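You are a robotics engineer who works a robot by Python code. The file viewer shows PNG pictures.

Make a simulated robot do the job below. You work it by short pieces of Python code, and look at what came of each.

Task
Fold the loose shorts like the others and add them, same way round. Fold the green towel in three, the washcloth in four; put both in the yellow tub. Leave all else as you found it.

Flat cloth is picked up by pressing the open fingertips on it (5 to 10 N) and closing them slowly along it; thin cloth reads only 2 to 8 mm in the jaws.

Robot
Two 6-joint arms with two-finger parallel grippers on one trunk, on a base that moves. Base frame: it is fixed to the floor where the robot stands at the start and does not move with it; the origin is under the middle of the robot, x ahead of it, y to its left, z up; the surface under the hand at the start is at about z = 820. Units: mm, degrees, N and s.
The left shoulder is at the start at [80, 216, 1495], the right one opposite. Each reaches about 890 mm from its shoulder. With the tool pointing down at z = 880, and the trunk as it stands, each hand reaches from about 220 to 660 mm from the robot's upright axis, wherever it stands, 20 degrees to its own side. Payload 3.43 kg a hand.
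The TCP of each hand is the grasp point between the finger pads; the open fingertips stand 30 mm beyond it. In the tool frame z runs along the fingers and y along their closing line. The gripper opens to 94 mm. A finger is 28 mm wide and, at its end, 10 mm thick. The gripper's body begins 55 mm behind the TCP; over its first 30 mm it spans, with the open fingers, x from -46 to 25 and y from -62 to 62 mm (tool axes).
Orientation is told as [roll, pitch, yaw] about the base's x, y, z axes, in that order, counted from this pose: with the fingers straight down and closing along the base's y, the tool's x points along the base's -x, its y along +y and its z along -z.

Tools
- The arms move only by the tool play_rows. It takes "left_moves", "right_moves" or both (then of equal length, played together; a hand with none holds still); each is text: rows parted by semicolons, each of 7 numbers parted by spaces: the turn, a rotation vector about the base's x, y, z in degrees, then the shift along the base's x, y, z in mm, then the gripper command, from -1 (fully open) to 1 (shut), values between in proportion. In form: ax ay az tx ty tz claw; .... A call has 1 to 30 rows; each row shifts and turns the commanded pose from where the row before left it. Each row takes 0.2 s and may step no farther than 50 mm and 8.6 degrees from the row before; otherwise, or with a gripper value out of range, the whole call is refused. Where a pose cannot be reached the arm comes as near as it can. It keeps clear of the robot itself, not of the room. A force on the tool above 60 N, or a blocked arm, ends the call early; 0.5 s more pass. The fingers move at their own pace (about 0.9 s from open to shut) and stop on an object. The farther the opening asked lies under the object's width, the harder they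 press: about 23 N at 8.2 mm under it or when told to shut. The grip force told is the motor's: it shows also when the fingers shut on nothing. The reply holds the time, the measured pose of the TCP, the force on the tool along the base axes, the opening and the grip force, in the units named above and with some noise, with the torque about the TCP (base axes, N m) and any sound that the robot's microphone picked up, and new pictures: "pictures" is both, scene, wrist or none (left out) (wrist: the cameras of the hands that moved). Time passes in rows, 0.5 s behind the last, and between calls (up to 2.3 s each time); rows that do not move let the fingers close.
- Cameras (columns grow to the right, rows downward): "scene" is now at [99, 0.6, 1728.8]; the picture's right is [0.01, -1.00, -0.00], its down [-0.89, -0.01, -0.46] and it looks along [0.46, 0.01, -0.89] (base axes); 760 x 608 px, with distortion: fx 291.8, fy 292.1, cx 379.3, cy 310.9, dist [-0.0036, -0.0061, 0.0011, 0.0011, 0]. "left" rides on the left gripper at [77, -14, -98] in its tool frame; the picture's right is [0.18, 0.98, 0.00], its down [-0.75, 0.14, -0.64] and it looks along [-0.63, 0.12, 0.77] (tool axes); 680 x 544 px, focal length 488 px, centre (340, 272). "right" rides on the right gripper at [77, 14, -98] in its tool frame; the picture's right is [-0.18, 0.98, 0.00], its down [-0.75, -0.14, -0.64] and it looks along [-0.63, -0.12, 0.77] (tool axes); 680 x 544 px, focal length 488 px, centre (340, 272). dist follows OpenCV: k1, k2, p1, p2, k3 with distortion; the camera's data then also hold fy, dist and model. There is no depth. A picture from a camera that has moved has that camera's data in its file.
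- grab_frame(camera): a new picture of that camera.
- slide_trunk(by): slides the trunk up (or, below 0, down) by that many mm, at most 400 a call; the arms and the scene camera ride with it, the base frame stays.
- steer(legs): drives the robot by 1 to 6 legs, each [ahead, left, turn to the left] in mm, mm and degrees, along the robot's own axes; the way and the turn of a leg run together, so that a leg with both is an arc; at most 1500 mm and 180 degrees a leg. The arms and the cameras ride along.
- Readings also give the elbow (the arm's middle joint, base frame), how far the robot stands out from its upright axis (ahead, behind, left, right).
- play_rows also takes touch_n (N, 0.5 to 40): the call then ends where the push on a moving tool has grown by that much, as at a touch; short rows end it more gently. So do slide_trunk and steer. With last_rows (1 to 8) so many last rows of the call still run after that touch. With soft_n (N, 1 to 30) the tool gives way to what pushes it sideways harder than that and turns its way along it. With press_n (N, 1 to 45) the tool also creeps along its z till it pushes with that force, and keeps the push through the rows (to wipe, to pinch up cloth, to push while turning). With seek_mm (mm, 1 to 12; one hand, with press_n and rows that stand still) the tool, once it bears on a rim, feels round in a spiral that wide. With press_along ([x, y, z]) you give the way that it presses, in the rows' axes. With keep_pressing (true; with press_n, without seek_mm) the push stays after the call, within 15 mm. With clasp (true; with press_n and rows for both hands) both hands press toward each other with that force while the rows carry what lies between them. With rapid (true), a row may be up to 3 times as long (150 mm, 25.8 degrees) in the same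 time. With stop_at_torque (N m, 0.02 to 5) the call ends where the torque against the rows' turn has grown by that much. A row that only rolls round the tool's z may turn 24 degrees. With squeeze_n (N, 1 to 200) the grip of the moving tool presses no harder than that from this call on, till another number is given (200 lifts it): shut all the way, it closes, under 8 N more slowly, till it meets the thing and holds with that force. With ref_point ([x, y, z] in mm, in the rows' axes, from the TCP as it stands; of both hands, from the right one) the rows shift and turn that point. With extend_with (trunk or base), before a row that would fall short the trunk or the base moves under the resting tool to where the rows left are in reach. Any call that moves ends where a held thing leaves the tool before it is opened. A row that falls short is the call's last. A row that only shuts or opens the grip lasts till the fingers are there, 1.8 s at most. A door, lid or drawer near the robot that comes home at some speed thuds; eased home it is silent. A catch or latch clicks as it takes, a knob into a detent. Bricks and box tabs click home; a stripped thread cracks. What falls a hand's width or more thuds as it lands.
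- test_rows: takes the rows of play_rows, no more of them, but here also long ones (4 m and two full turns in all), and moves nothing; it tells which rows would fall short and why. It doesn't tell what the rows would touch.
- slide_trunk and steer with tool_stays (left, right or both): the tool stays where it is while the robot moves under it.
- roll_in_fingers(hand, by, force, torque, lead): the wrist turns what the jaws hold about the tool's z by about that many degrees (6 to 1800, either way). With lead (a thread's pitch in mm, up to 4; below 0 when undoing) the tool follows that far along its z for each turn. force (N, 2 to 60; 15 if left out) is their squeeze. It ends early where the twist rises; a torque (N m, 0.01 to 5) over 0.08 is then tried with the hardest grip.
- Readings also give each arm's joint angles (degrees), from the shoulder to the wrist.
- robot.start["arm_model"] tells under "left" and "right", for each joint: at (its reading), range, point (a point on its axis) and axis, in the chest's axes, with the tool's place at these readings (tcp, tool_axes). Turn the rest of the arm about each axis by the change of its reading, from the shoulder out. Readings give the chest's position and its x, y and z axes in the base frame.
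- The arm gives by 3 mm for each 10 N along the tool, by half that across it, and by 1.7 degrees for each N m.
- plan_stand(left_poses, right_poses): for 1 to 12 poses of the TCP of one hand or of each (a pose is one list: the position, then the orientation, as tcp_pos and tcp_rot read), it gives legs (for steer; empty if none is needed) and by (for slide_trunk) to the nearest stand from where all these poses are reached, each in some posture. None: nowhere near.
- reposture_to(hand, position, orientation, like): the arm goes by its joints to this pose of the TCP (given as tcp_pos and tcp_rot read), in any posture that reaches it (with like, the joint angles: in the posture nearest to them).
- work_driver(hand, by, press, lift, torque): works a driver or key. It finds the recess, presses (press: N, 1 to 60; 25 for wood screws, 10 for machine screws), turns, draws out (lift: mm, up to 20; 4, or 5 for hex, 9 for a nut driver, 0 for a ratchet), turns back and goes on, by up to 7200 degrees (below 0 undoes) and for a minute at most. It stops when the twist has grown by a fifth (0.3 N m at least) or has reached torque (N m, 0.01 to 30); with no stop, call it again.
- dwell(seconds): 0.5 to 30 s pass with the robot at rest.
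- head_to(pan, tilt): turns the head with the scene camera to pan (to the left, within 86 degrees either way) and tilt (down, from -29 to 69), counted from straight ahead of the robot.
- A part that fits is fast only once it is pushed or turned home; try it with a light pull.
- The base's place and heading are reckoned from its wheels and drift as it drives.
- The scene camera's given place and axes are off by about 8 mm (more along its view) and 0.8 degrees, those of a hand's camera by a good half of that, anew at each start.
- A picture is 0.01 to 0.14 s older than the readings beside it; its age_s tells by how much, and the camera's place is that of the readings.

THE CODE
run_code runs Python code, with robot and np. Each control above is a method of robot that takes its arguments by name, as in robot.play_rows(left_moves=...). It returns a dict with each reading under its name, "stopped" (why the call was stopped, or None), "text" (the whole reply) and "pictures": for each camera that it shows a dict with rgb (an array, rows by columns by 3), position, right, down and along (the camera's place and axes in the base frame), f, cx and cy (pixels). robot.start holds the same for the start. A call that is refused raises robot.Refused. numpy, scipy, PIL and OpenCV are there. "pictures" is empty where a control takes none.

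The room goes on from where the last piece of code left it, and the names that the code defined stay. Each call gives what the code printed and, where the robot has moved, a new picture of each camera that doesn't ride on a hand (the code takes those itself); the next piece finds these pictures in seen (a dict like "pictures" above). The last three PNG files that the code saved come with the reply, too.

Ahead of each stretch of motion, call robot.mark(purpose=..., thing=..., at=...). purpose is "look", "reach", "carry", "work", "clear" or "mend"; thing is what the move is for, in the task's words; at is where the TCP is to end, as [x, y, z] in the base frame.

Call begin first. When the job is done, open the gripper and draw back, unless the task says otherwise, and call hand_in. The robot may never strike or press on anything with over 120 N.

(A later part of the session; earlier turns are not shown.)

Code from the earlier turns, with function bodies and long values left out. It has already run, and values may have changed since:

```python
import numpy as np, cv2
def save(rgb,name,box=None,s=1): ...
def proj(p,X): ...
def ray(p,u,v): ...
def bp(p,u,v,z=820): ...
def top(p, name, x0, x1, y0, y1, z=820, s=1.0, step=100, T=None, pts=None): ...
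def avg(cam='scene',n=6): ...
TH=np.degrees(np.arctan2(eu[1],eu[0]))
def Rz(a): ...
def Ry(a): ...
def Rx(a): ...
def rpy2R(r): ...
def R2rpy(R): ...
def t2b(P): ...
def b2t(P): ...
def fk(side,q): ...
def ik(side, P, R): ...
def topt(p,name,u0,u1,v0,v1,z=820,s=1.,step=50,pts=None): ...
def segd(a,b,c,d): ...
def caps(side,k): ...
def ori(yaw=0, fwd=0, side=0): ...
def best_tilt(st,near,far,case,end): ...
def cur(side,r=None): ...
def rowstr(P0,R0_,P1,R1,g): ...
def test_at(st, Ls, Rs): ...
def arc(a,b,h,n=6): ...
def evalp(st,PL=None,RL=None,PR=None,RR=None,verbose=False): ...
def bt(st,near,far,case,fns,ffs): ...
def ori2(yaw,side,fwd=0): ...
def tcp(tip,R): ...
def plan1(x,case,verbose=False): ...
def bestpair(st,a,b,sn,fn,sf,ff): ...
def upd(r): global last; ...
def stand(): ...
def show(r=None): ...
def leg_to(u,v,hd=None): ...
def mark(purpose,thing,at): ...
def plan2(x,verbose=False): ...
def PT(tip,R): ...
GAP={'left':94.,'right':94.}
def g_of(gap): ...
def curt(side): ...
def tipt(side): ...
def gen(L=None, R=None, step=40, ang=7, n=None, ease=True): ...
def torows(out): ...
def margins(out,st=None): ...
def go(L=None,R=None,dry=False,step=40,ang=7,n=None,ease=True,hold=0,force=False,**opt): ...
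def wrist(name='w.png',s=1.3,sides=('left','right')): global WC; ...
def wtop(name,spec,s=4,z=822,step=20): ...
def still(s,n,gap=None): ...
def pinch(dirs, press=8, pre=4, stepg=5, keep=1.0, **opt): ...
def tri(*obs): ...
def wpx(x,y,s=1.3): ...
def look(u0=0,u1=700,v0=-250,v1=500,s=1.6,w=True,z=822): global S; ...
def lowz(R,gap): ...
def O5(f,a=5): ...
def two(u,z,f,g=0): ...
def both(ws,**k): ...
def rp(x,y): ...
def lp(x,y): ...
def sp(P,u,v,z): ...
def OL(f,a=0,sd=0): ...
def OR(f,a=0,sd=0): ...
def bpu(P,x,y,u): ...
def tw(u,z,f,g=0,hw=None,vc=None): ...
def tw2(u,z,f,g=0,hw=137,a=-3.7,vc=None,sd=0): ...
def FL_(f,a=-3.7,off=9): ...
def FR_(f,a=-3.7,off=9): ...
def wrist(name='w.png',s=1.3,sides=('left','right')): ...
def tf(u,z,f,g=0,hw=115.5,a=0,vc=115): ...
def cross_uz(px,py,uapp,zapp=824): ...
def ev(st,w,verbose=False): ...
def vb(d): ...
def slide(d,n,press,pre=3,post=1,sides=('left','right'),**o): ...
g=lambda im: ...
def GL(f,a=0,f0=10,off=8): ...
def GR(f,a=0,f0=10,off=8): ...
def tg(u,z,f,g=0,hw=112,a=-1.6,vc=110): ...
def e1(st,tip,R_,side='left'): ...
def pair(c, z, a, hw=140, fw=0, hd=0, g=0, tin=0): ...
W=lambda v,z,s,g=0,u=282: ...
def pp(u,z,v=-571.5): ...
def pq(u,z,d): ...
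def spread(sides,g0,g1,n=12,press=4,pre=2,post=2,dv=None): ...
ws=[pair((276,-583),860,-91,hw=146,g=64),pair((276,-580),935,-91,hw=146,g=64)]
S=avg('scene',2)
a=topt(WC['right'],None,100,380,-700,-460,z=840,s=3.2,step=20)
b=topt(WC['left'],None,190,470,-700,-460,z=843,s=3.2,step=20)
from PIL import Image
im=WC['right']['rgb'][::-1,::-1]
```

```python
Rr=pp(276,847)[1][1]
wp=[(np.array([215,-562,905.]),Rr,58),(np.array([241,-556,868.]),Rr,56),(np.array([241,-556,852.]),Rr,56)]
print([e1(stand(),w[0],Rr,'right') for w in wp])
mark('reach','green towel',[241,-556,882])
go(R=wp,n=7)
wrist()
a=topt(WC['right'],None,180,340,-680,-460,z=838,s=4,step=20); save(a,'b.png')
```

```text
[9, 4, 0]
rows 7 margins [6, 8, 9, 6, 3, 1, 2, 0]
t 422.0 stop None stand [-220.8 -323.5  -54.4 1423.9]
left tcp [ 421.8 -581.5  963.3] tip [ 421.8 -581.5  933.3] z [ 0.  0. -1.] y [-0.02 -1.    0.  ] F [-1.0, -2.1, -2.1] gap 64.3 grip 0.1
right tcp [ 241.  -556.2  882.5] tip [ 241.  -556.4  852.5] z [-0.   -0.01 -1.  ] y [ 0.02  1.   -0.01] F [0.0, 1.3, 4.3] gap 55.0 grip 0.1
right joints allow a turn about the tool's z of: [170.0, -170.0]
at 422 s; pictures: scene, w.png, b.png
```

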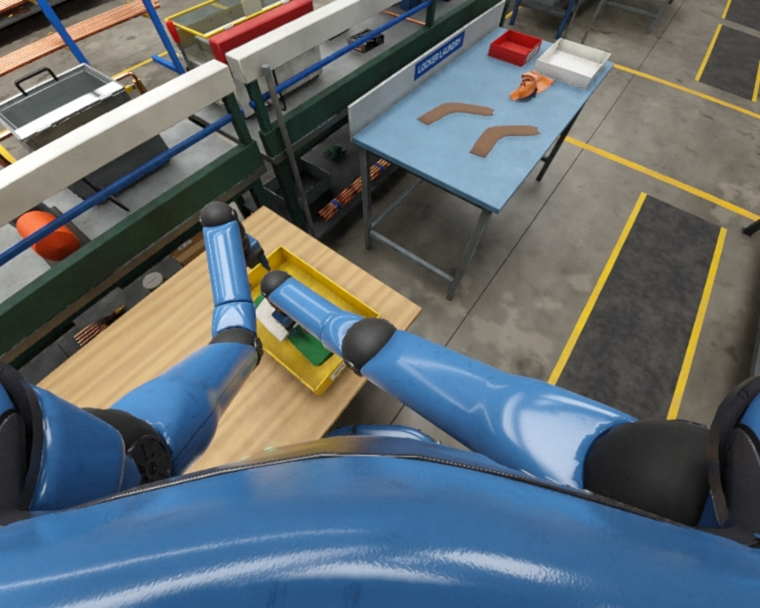

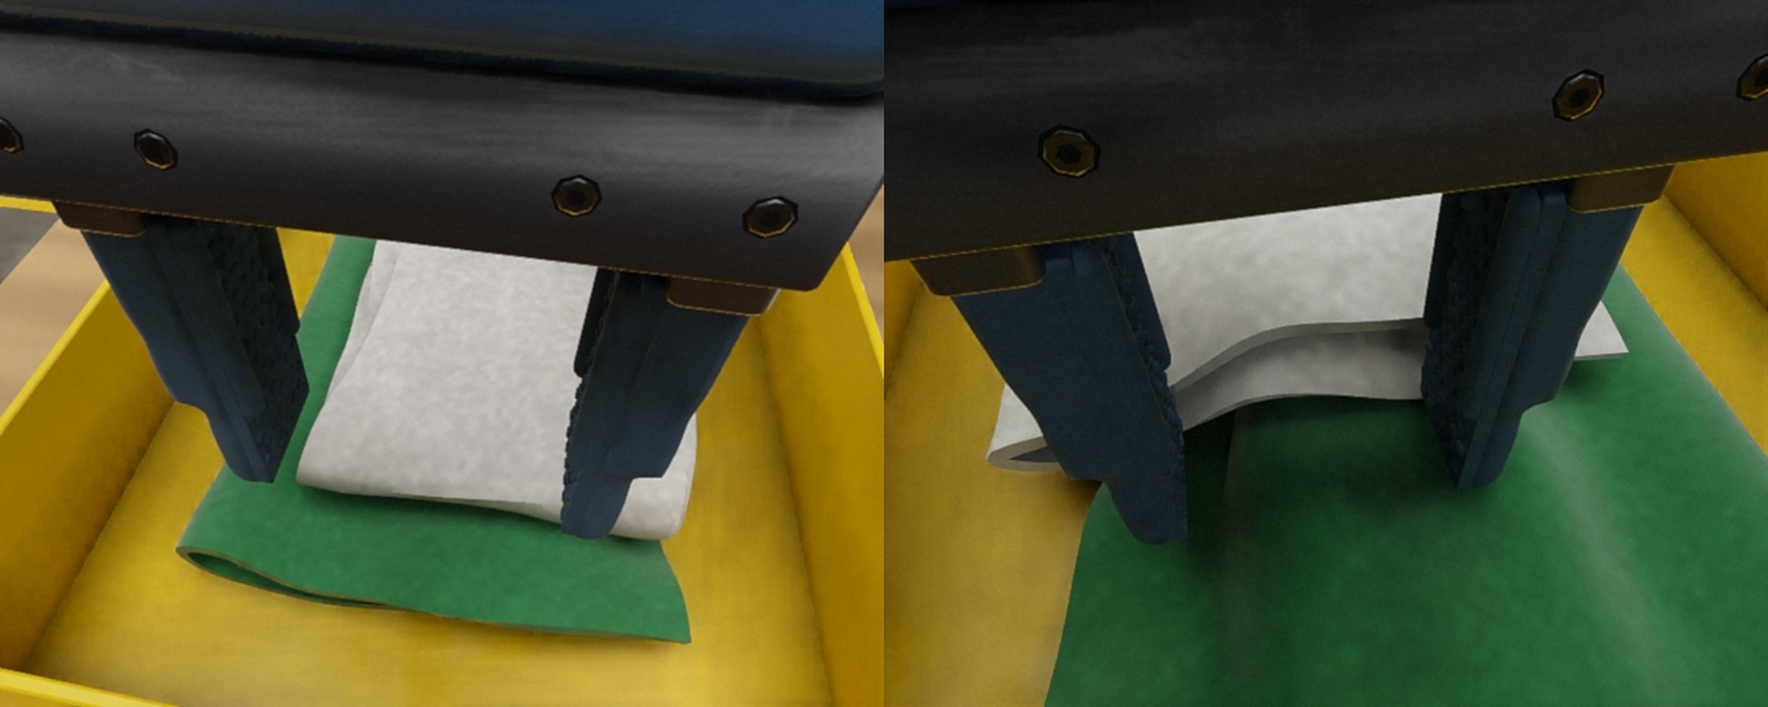

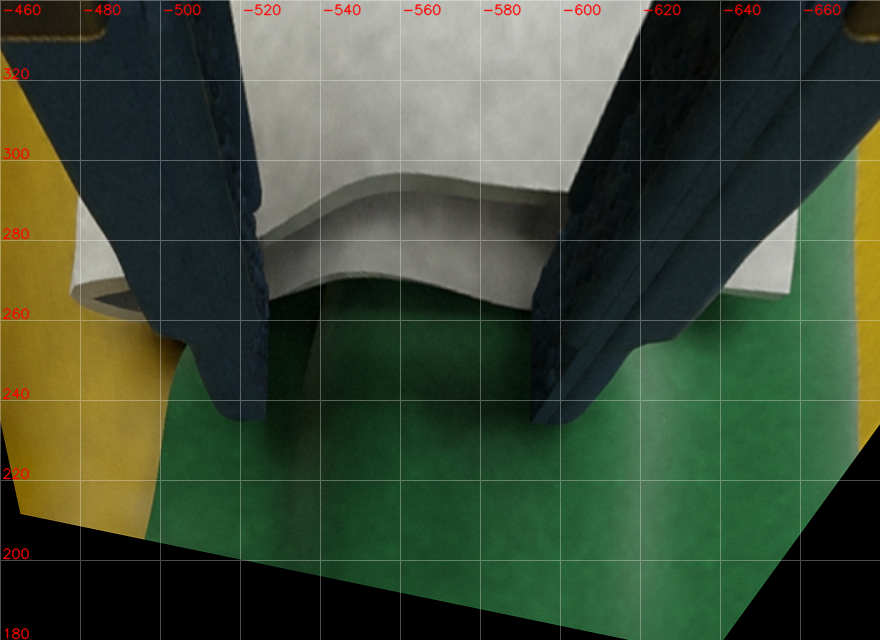

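```python
wp=[(np.array([240,-556,863.]),Rr,56),(np.array([229,-556,860.]),Rr,56),(np.array([229,-556,846.]),Rr,56)]
print([e1(stand(),w[0],Rr,'right') for w in wp], e1(stand(),[229,-541,832],Rr,'right'))
mark('work','green towel',[229,-541,866])
r=go(R=wp,n=5)
wrist()
```

```text
[3, 7, 4] 1
rows 5 margins [0, 2, 2, 3, 4, 4]
t 423.7 stop None stand [-220.8 -323.5  -54.4 1423.8]
left tcp [ 422.2 -581.6  963.1] tip [ 422.2 -581.6  933.1] z [ 0.  0. -1.] y [-0.02 -1.    0.  ] F [-1.4, -1.4, -0.6] gap 64.3 grip 0.1
right tcp [ 228.7 -555.9  875.1] tip [ 228.8 -555.8  845.1] z [ 0.    0.01 -1.  ] y [0.02 1.   0.01] F [0.9, 0.3, 1.4] gap 55.2 grip 0.1
right joints allow a turn about the tool's z of: [170.0, -160.0]
at 424 s; pictures: scene, w.png
```

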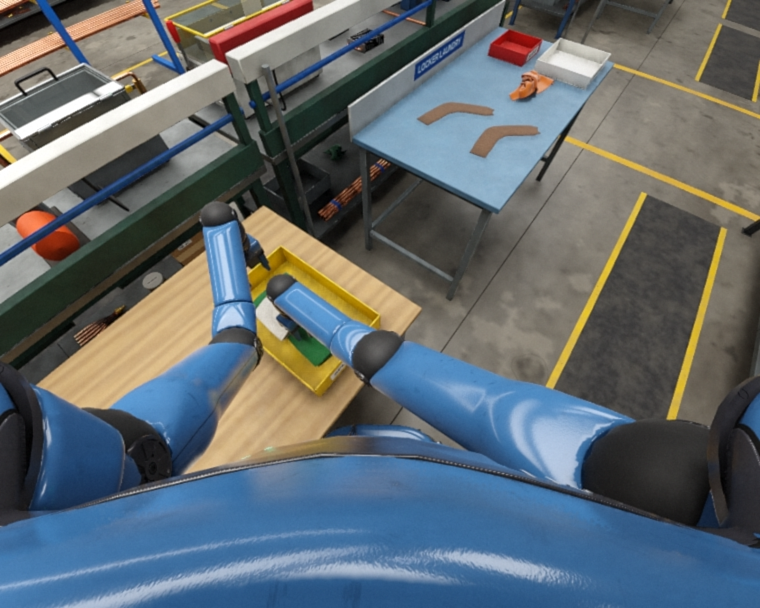

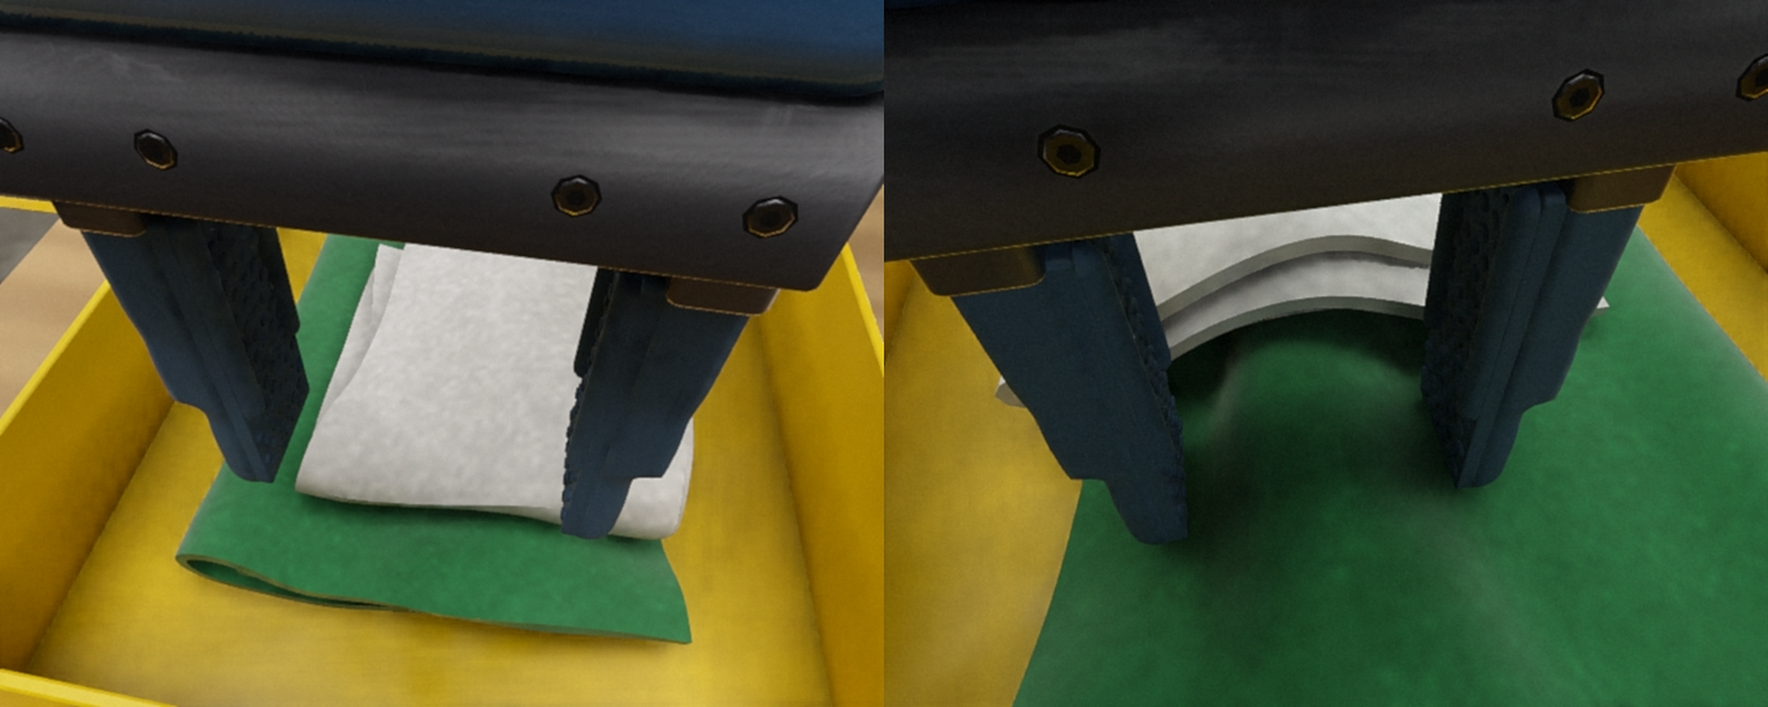

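```python
r=spread(('right',),56,84,n=7,press=5,pre=6,post=1,dv={'right':12})
S=avg('scene',2); topt(S,'a.png',0,560,-800,-330,s=1.8,z=840)
wrist()
```

```text
t 427.4 stop None stand [-220.8 -323.5  -54.4 1423.8]
left tcp [ 421.8 -581.7  963.3] tip [ 421.8 -581.7  933.3] z [ 0.  0. -1.] y [-0.02 -1.    0.  ] F [-1.3, -1.4, -0.6] gap 64.3 grip 0.0
right tcp [ 228.8 -544.2  866.4] tip [ 228.8 -544.3  836.4] z [ 0. -0. -1.] y [ 0.01  1.   -0.  ] F [1.4, -0.7, 5.0] gap 84.0 grip 0.2
right joints allow a turn about the tool's z of: [170.0, -170.0]
at 427 s; pictures: scene, a.png, w.png
```

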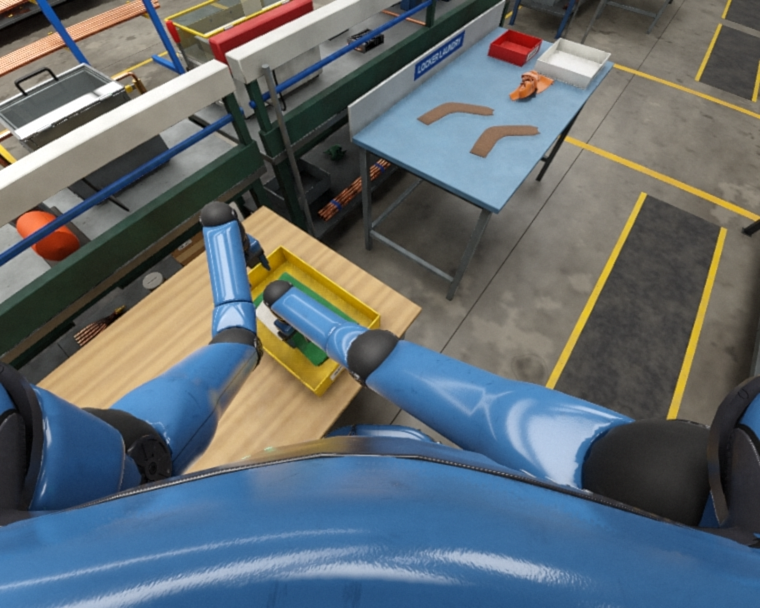

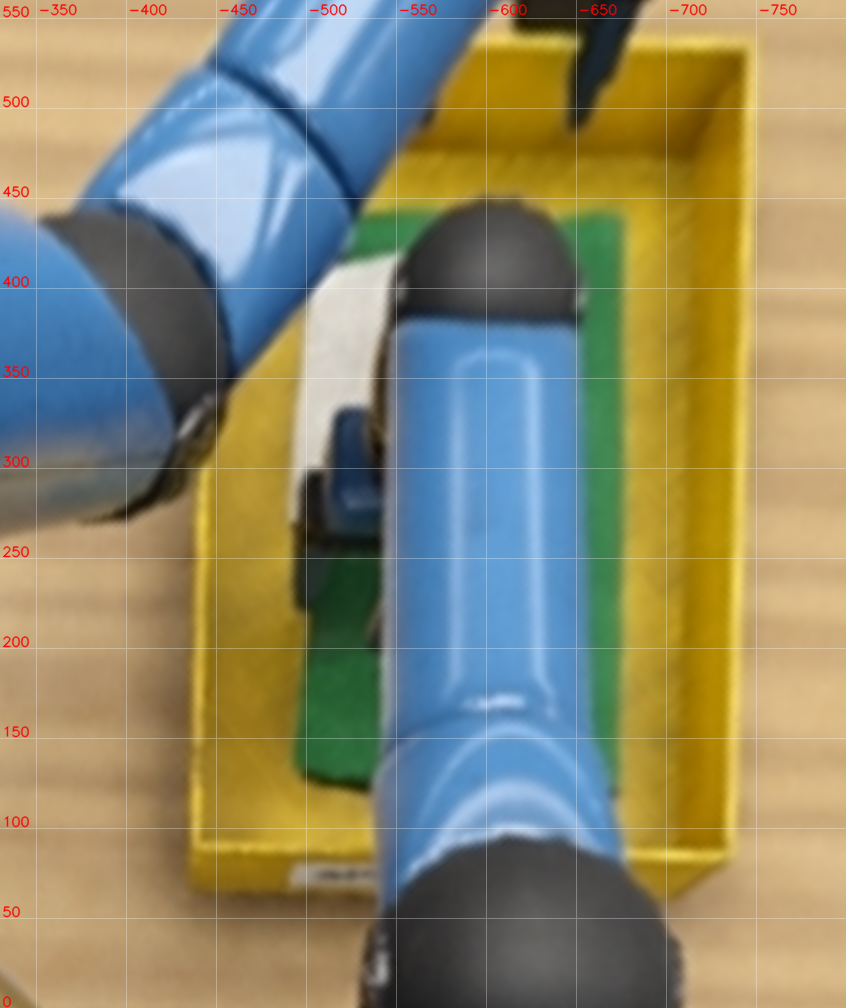

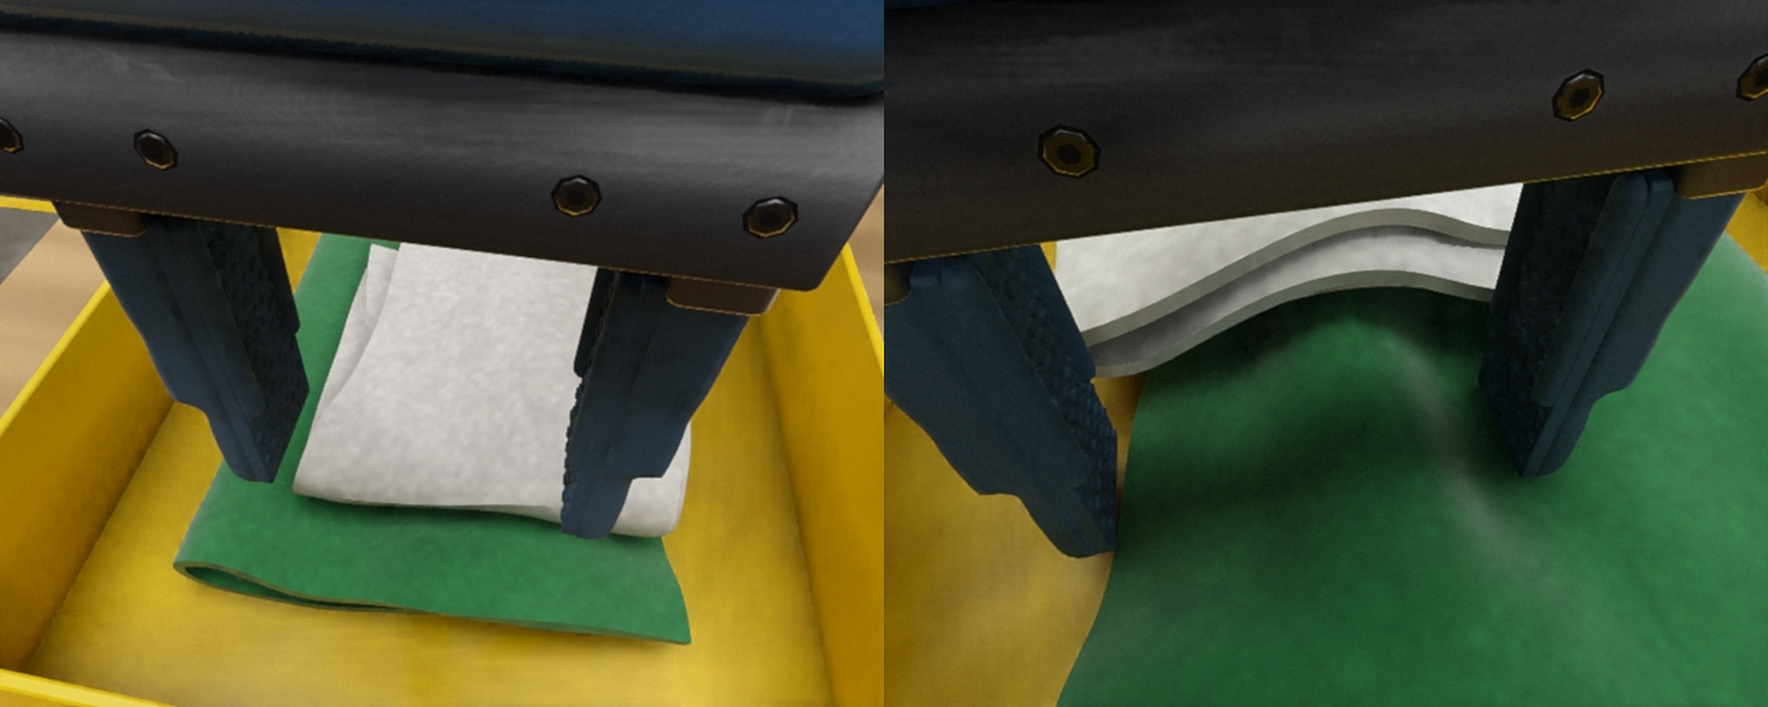

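```python
Rq=Rx(-3)@Rr
wp=[(np.array([228,-546,850.]),Rx(-1)@Rr,84),(np.array([227,-560,854.]),Rq,64),(np.array([227,-562,845.]),Rq,64)]
print([e1(stand(),w[0],w[1],'right') for w in wp])
mark('work','green towel',[227,-549,867])
r=go(R=wp,n=6)
r=slide([0,0,0],1,6,pre=4,post=2,sides=('right',))
wrist()
```

```text
[6, 7, 5]
rows 6 margins [2, 3, 2, 2, 3, 3, 4]
t 428.8 stop None stand [-220.8 -323.5  -54.4 1423.8]
left tcp [ 422.4 -581.6  963.6] tip [ 422.4 -581.6  933.6] z [ 0.  0. -1.] y [-0.02 -1.    0.  ] F [-2.3, -1.3, -0.5] gap 64.3 grip 0.1
right tcp [ 226.6 -560.   874.2] tip [ 226.6 -561.2  844.2] z [-0.   -0.04 -1.  ] y [ 0.02  1.   -0.04] F [-0.3, 0.1, 3.4] gap 63.8 grip 0.2
right joints allow a turn about the tool's z of: [170.0, -170.0]
t 430.4 stop None stand [-220.8 -323.5  -54.4 1423.8]
left tcp [ 422.2 -581.7  963.7] tip [ 422.2 -581.7  933.7] z [ 0.  0. -1.] y [-0.02 -1.    0.  ] F [-2.2, -1.1, -0.7] gap 64.3 grip 0.0
right tcp [ 226.4 -560.1  869.4] tip [ 226.4 -561.4  839.4] z [-0.   -0.04 -1.  ] y [ 0.02  1.   -0.04] F [0.6, 1.4, 3.2] gap 63.6 grip 0.0
right joints allow a turn about the tool's z of: [170.0, -170.0]
at 430 s; pictures: scene, w.png
```

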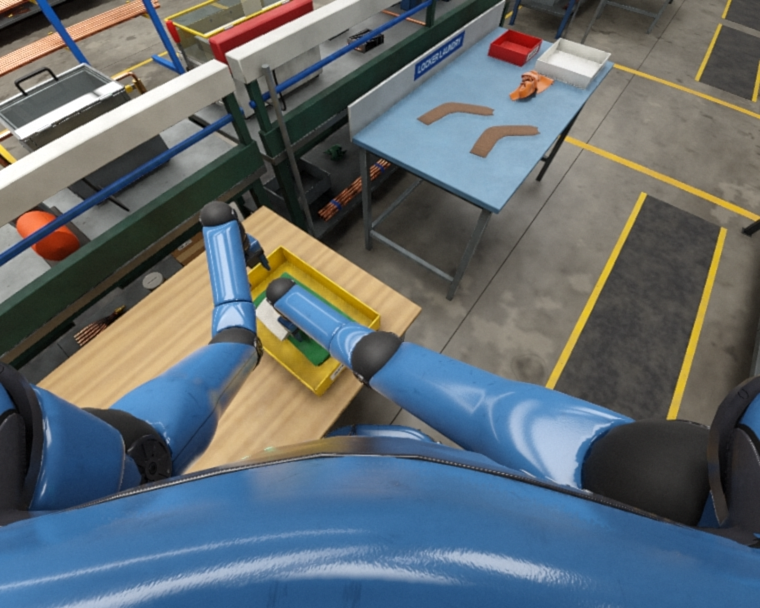

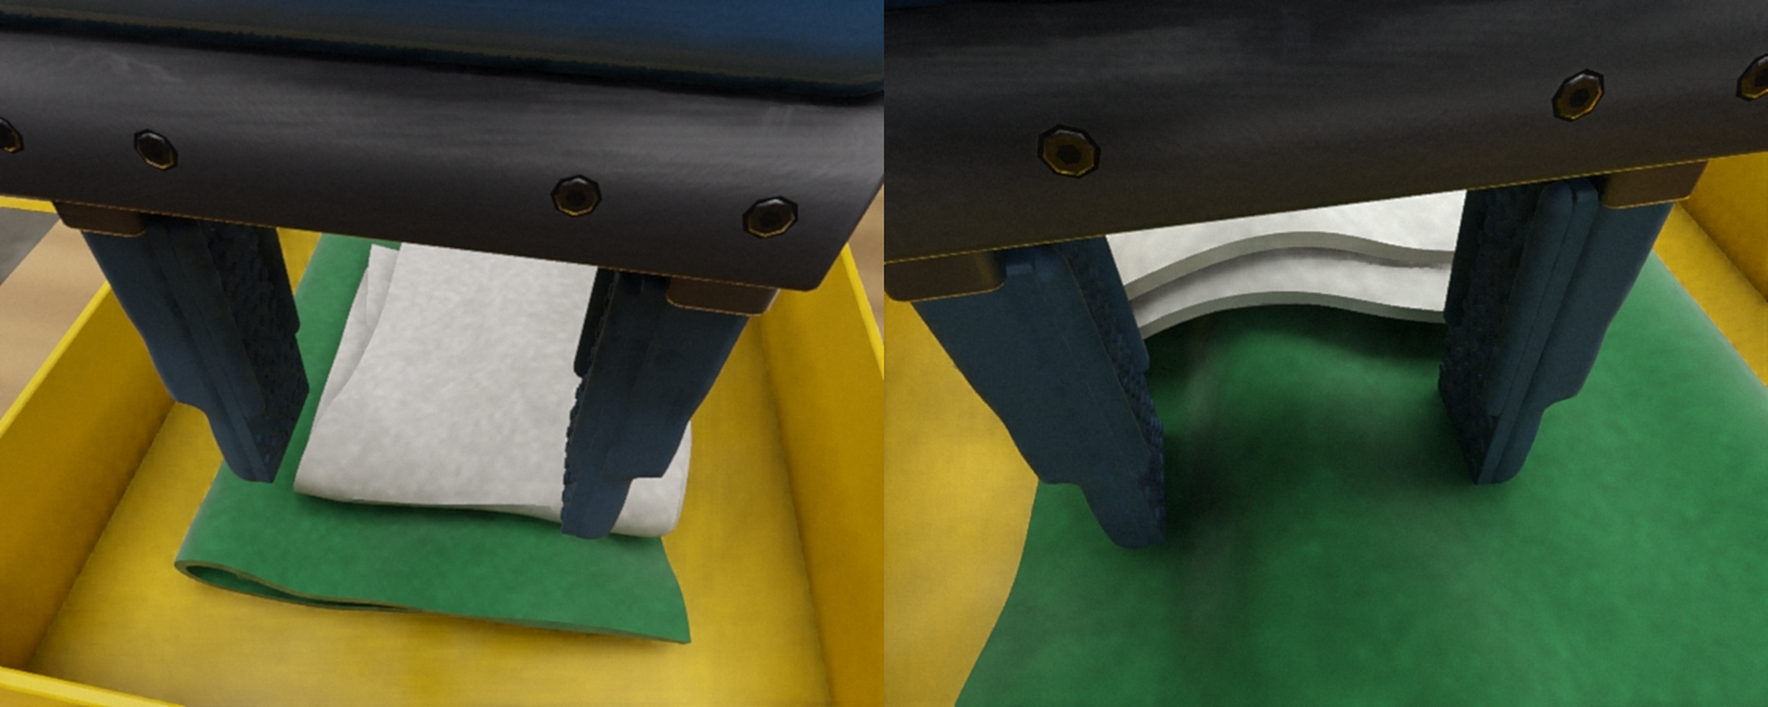

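```python
r=slide([0,0,0],1,8,pre=4,post=2,sides=('right',))
print(r['right_ft_torque'] if 'right_ft_torque' in r else [k for k in r if 'torq' in k], vb([1,0,0]))
wrist()
```

```text
t 432.1 stop None stand [-220.8 -323.5  -54.4 1423.9]
left tcp [ 421.8 -581.6  964. ] tip [ 421.8 -581.6  934. ] z [ 0.  0. -1.] y [-0.02 -1.    0.  ] F [-2.3, -1.2, -0.6] gap 64.3 grip 0.0
right tcp [ 227.  -560.4  865.7] tip [ 227.  -561.6  835.7] z [ 0.   -0.04 -1.  ] y [ 0.02  1.   -0.04] F [-1.7, 2.3, 8.2] gap 63.6 grip 0.0
right joints allow a turn about the tool's z of: [170.0, -170.0]
['left_wrist_torque', 'right_wrist_torque'] [ 0.97526985 -0.22101747  0.        ]
at 432 s; pictures: scene, w.png
```

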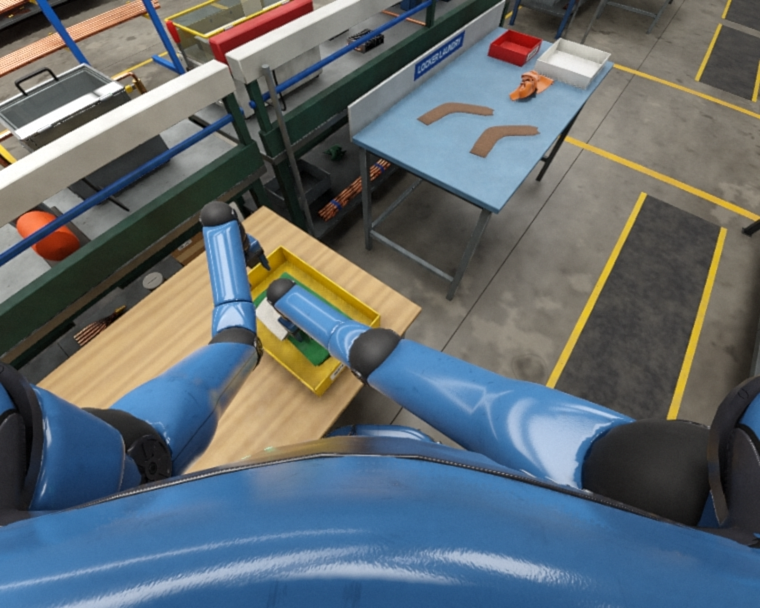

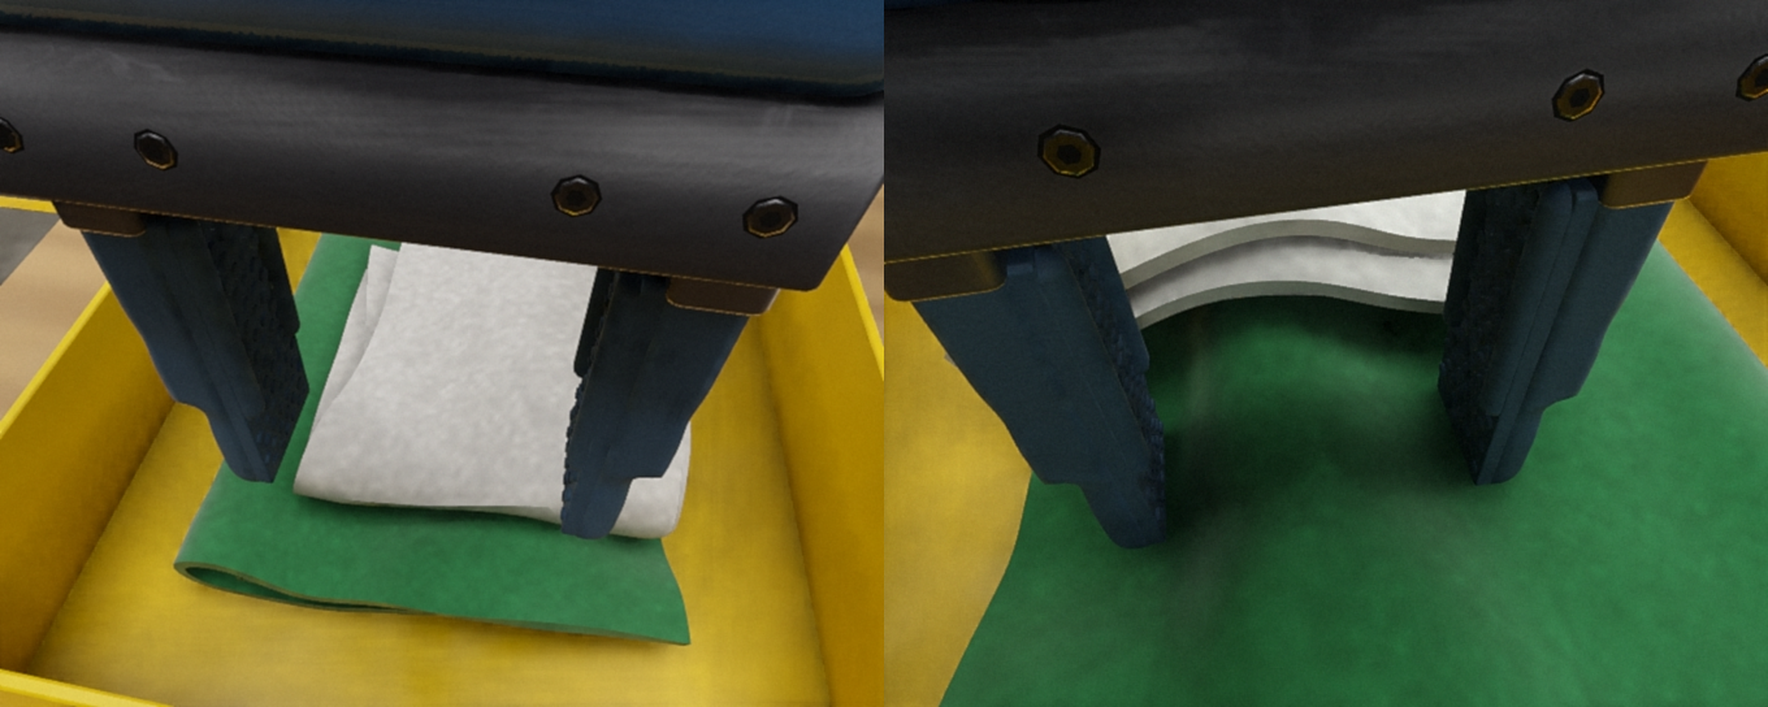

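```python
T=np.array(r['right_wrist_torque']); F=np.array(r['right_ft_force'])
print(Rz(-TH)@T, Rz(-TH)@F)
print(r['text'])
```

```text
[ 0.00221017 -0.0097527   0.01      ] [-2.16629893  1.86739095  8.2       ]
t: 432.1
left_tcp_pos: [716.5, -758.7, 964.0]
left_tcp_rot: [0.0, 0.0, 166.1]
left_ft_force: [-2.3, -1.2, -0.6]
left_mean force: [-2.26, -1.19, -0.59]
left_wrist_torque: [-0.02, -0.17, -0.04]
left_finger_gap: 64.3
left_grip_force: 0.0
left_joint angles: [16.9, 29.8, 0.0, 74.3, 0.0, -104.1, -143.9]
left_elbow: [513.0, -516.0, 1128.0]
right_tcp_pos: [531.2, -695.0, 865.7]
right_tcp_rot: [-2.3, -0.1, -13.9]
right_ft_force: [-1.7, 2.3, 8.2]
right_mean force: [-1.05, 1.43, 5.17]
right_wrist_torque: [0.0, -0.01, 0.01]
right_finger_gap: 63.6
right_grip_force: 0.0
right_joint angles: [-50.4, 44.6, 0.0, 29.7, -2.4, -74.1, -1.9]
right_elbow: [250.0, -603.0, 1192.0]
right joints allow a turn about the tool's z of: [170.0, -170.0]
trunk travel left (down, up): [-755.0, 85.0]
robot x, y, heading: [146.8, -365.0, -67.2]
stands out: [640.0, 410.0, 460.0, 340.0]
chest position: [146.6, -364.7, 1423.9]
chest axes: [[0.393, -0.9196, 0.0003], [0.9196, 0.393, 0.0003], [-0.0004, 0.0001, 1.0]]
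head pan, tilt: [0.6, 62.4]
at 432 s; pictures: none, as the robot has not moved
```

```python
r=spread(('right',),64,88,n=8,press=9,pre=1,post=1,dv={'right':11})
print(Rz(-TH)@np.array(r['right_wrist_torque']))
S=avg('scene',2); topt(S,'a.png',0,560,-800,-330,s=1.8,z=840)
wrist()
```

```text
t 434.3 stop None stand [-220.8 -323.5  -54.4 1423.8]
left tcp [ 421.9 -581.8  963.9] tip [ 421.9 -581.8  933.9] z [ 0.  0. -1.] y [-0.02 -1.    0.  ] F [-2.3, -1.1, -0.6] gap 64.3 grip 0.1
right tcp [ 228.1 -550.5  865.3] tip [ 228.3 -551.8  835.3] z [ 0.01 -0.04 -1.  ] y [ 0.02  1.   -0.04] F [0.7, -2.3, 9.1] gap 86.5 grip 0.0
right joints allow a turn about the tool's z of: [170.0, -170.0]
[ 0.32832993 -0.18193257 -0.04      ]
at 436 s; pictures: scene, a.png, w.png
```

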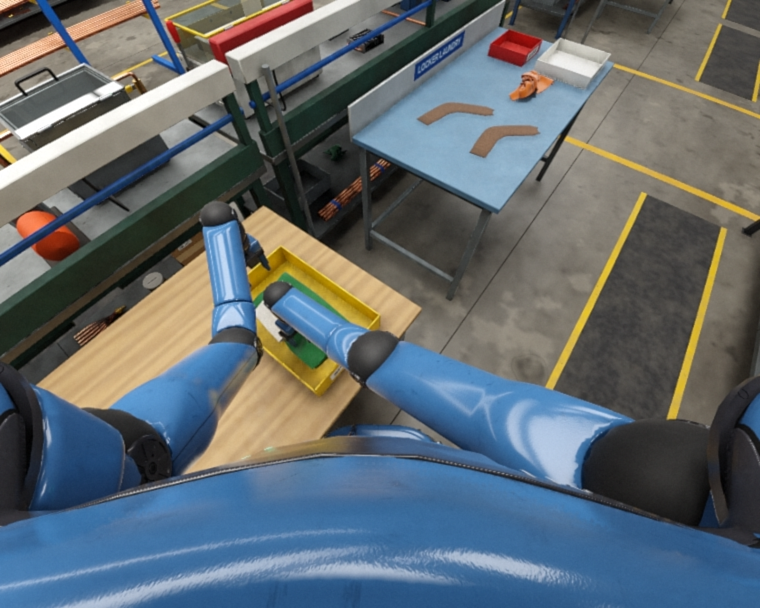

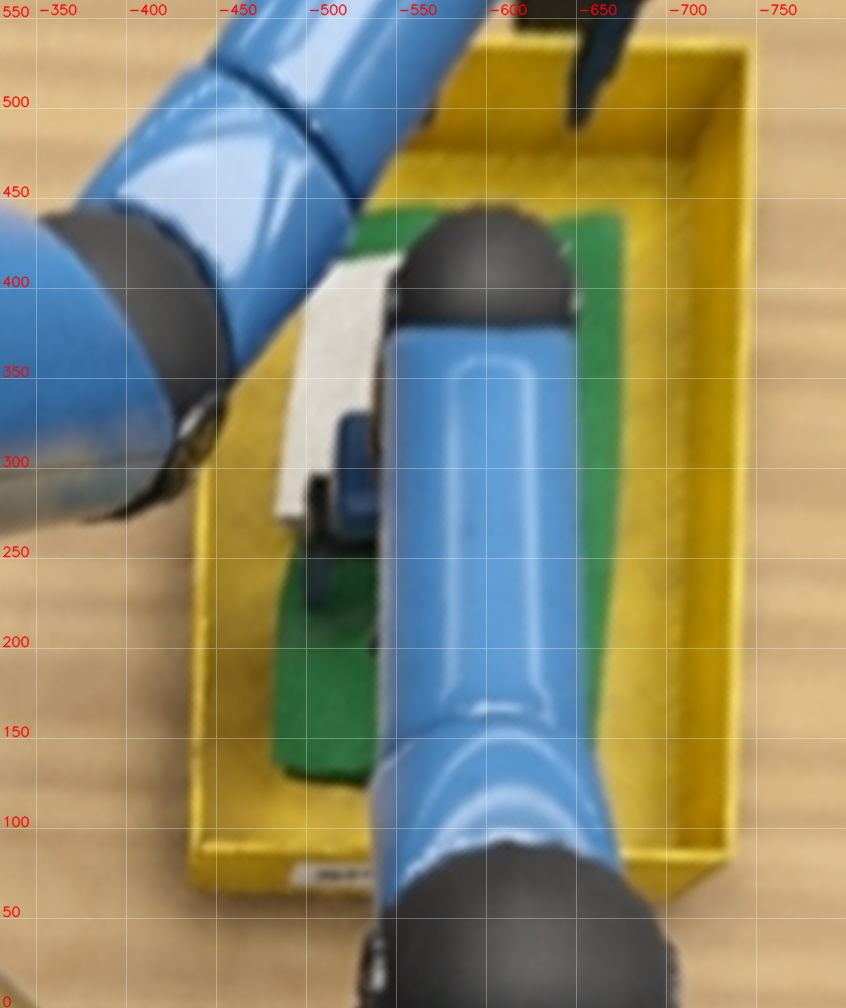

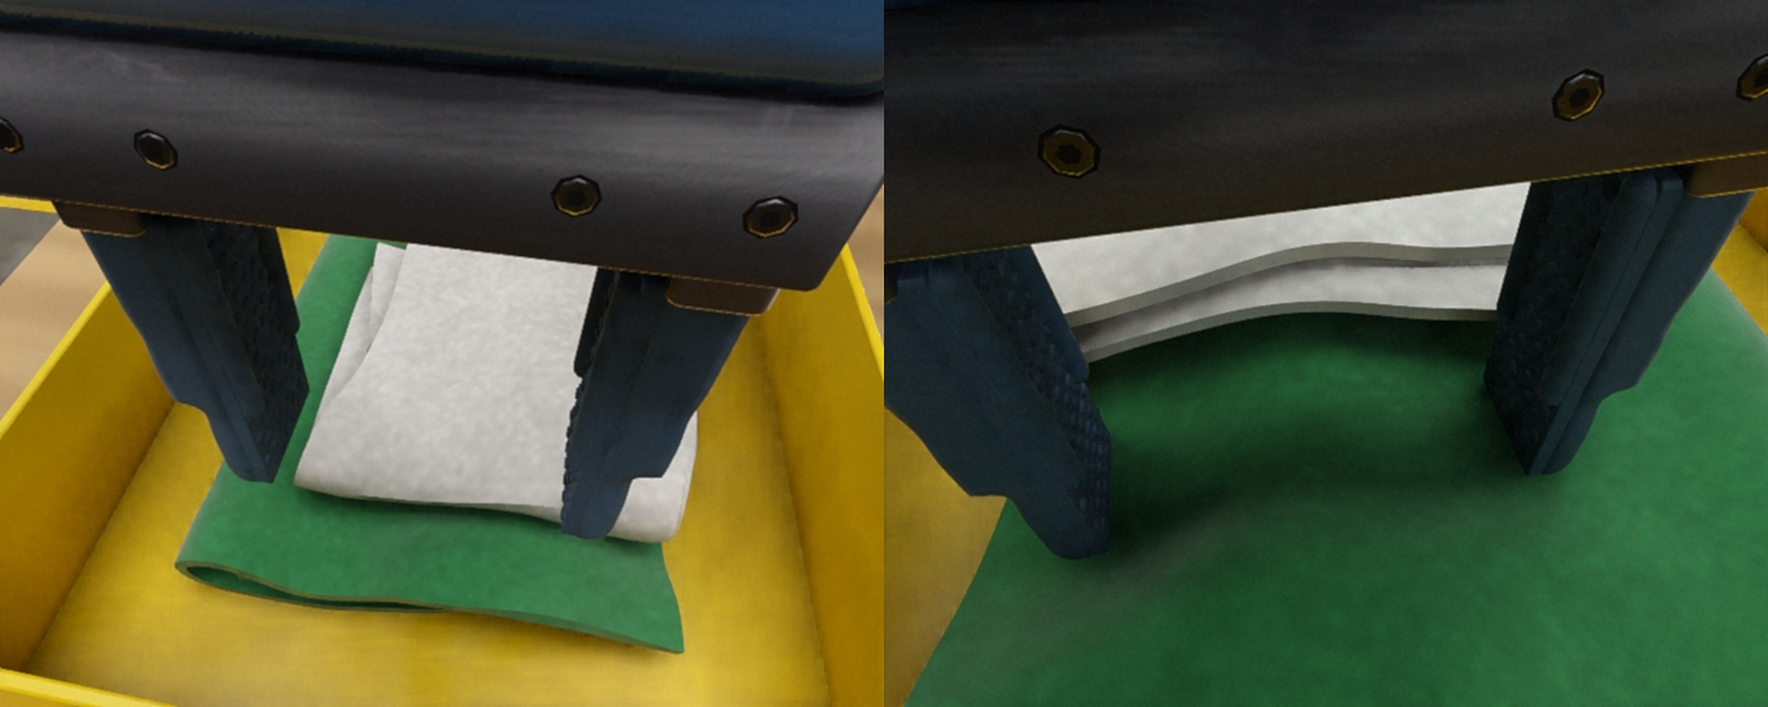

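```python
wp=[(np.array([228,-552,862.]),Rq,88),(np.array([190,-556,925.]),Rx(-1)@Rr,94),(np.array([135,-565,965.]),Rr,94)]
print([e1(stand(),w[0],w[1],'right') for w in wp])
mark('clear','green towel',[135,-565,995])
r=go(R=wp,n=8)
S=avg('scene',2); topt(S,'a.png',0,560,-800,-330,s=1.8,z=840)
wrist()
a=topt(WC['right'],None,100,400,-700,-460,z=840,s=3.2,step=20)
b=topt(WC['left'],None,170,470,-700,-460,z=843,s=3.2,step=20)
save(np.hstack([a,b]),'b.png')
```

```text
[7, 8, 2]
rows 8 margins [2, 2, 1, 1, 3, 5, 8, 4, 2]
t 437.6 stop None stand [-220.8 -323.5  -54.4 1423.8]
left tcp [ 422.1 -581.7  963.9] tip [ 422.1 -581.7  933.9] z [ 0.  0. -1.] y [-0.02 -1.    0.  ] F [-2.6, -1.1, -0.4] gap 64.3 grip 0.2
right tcp [ 133.  -563.6  991.2] tip [ 132.7 -563.6  961.2] z [-0.01 -0.   -1.  ] y [ 0.01  1.   -0.  ] F [0.3, 1.7, 0.3] gap 92.4 grip 0.1
right joints allow a turn about the tool's z of: [170.0, -160.0]
at 438 s; pictures: scene, a.png, w.png, b.png
```

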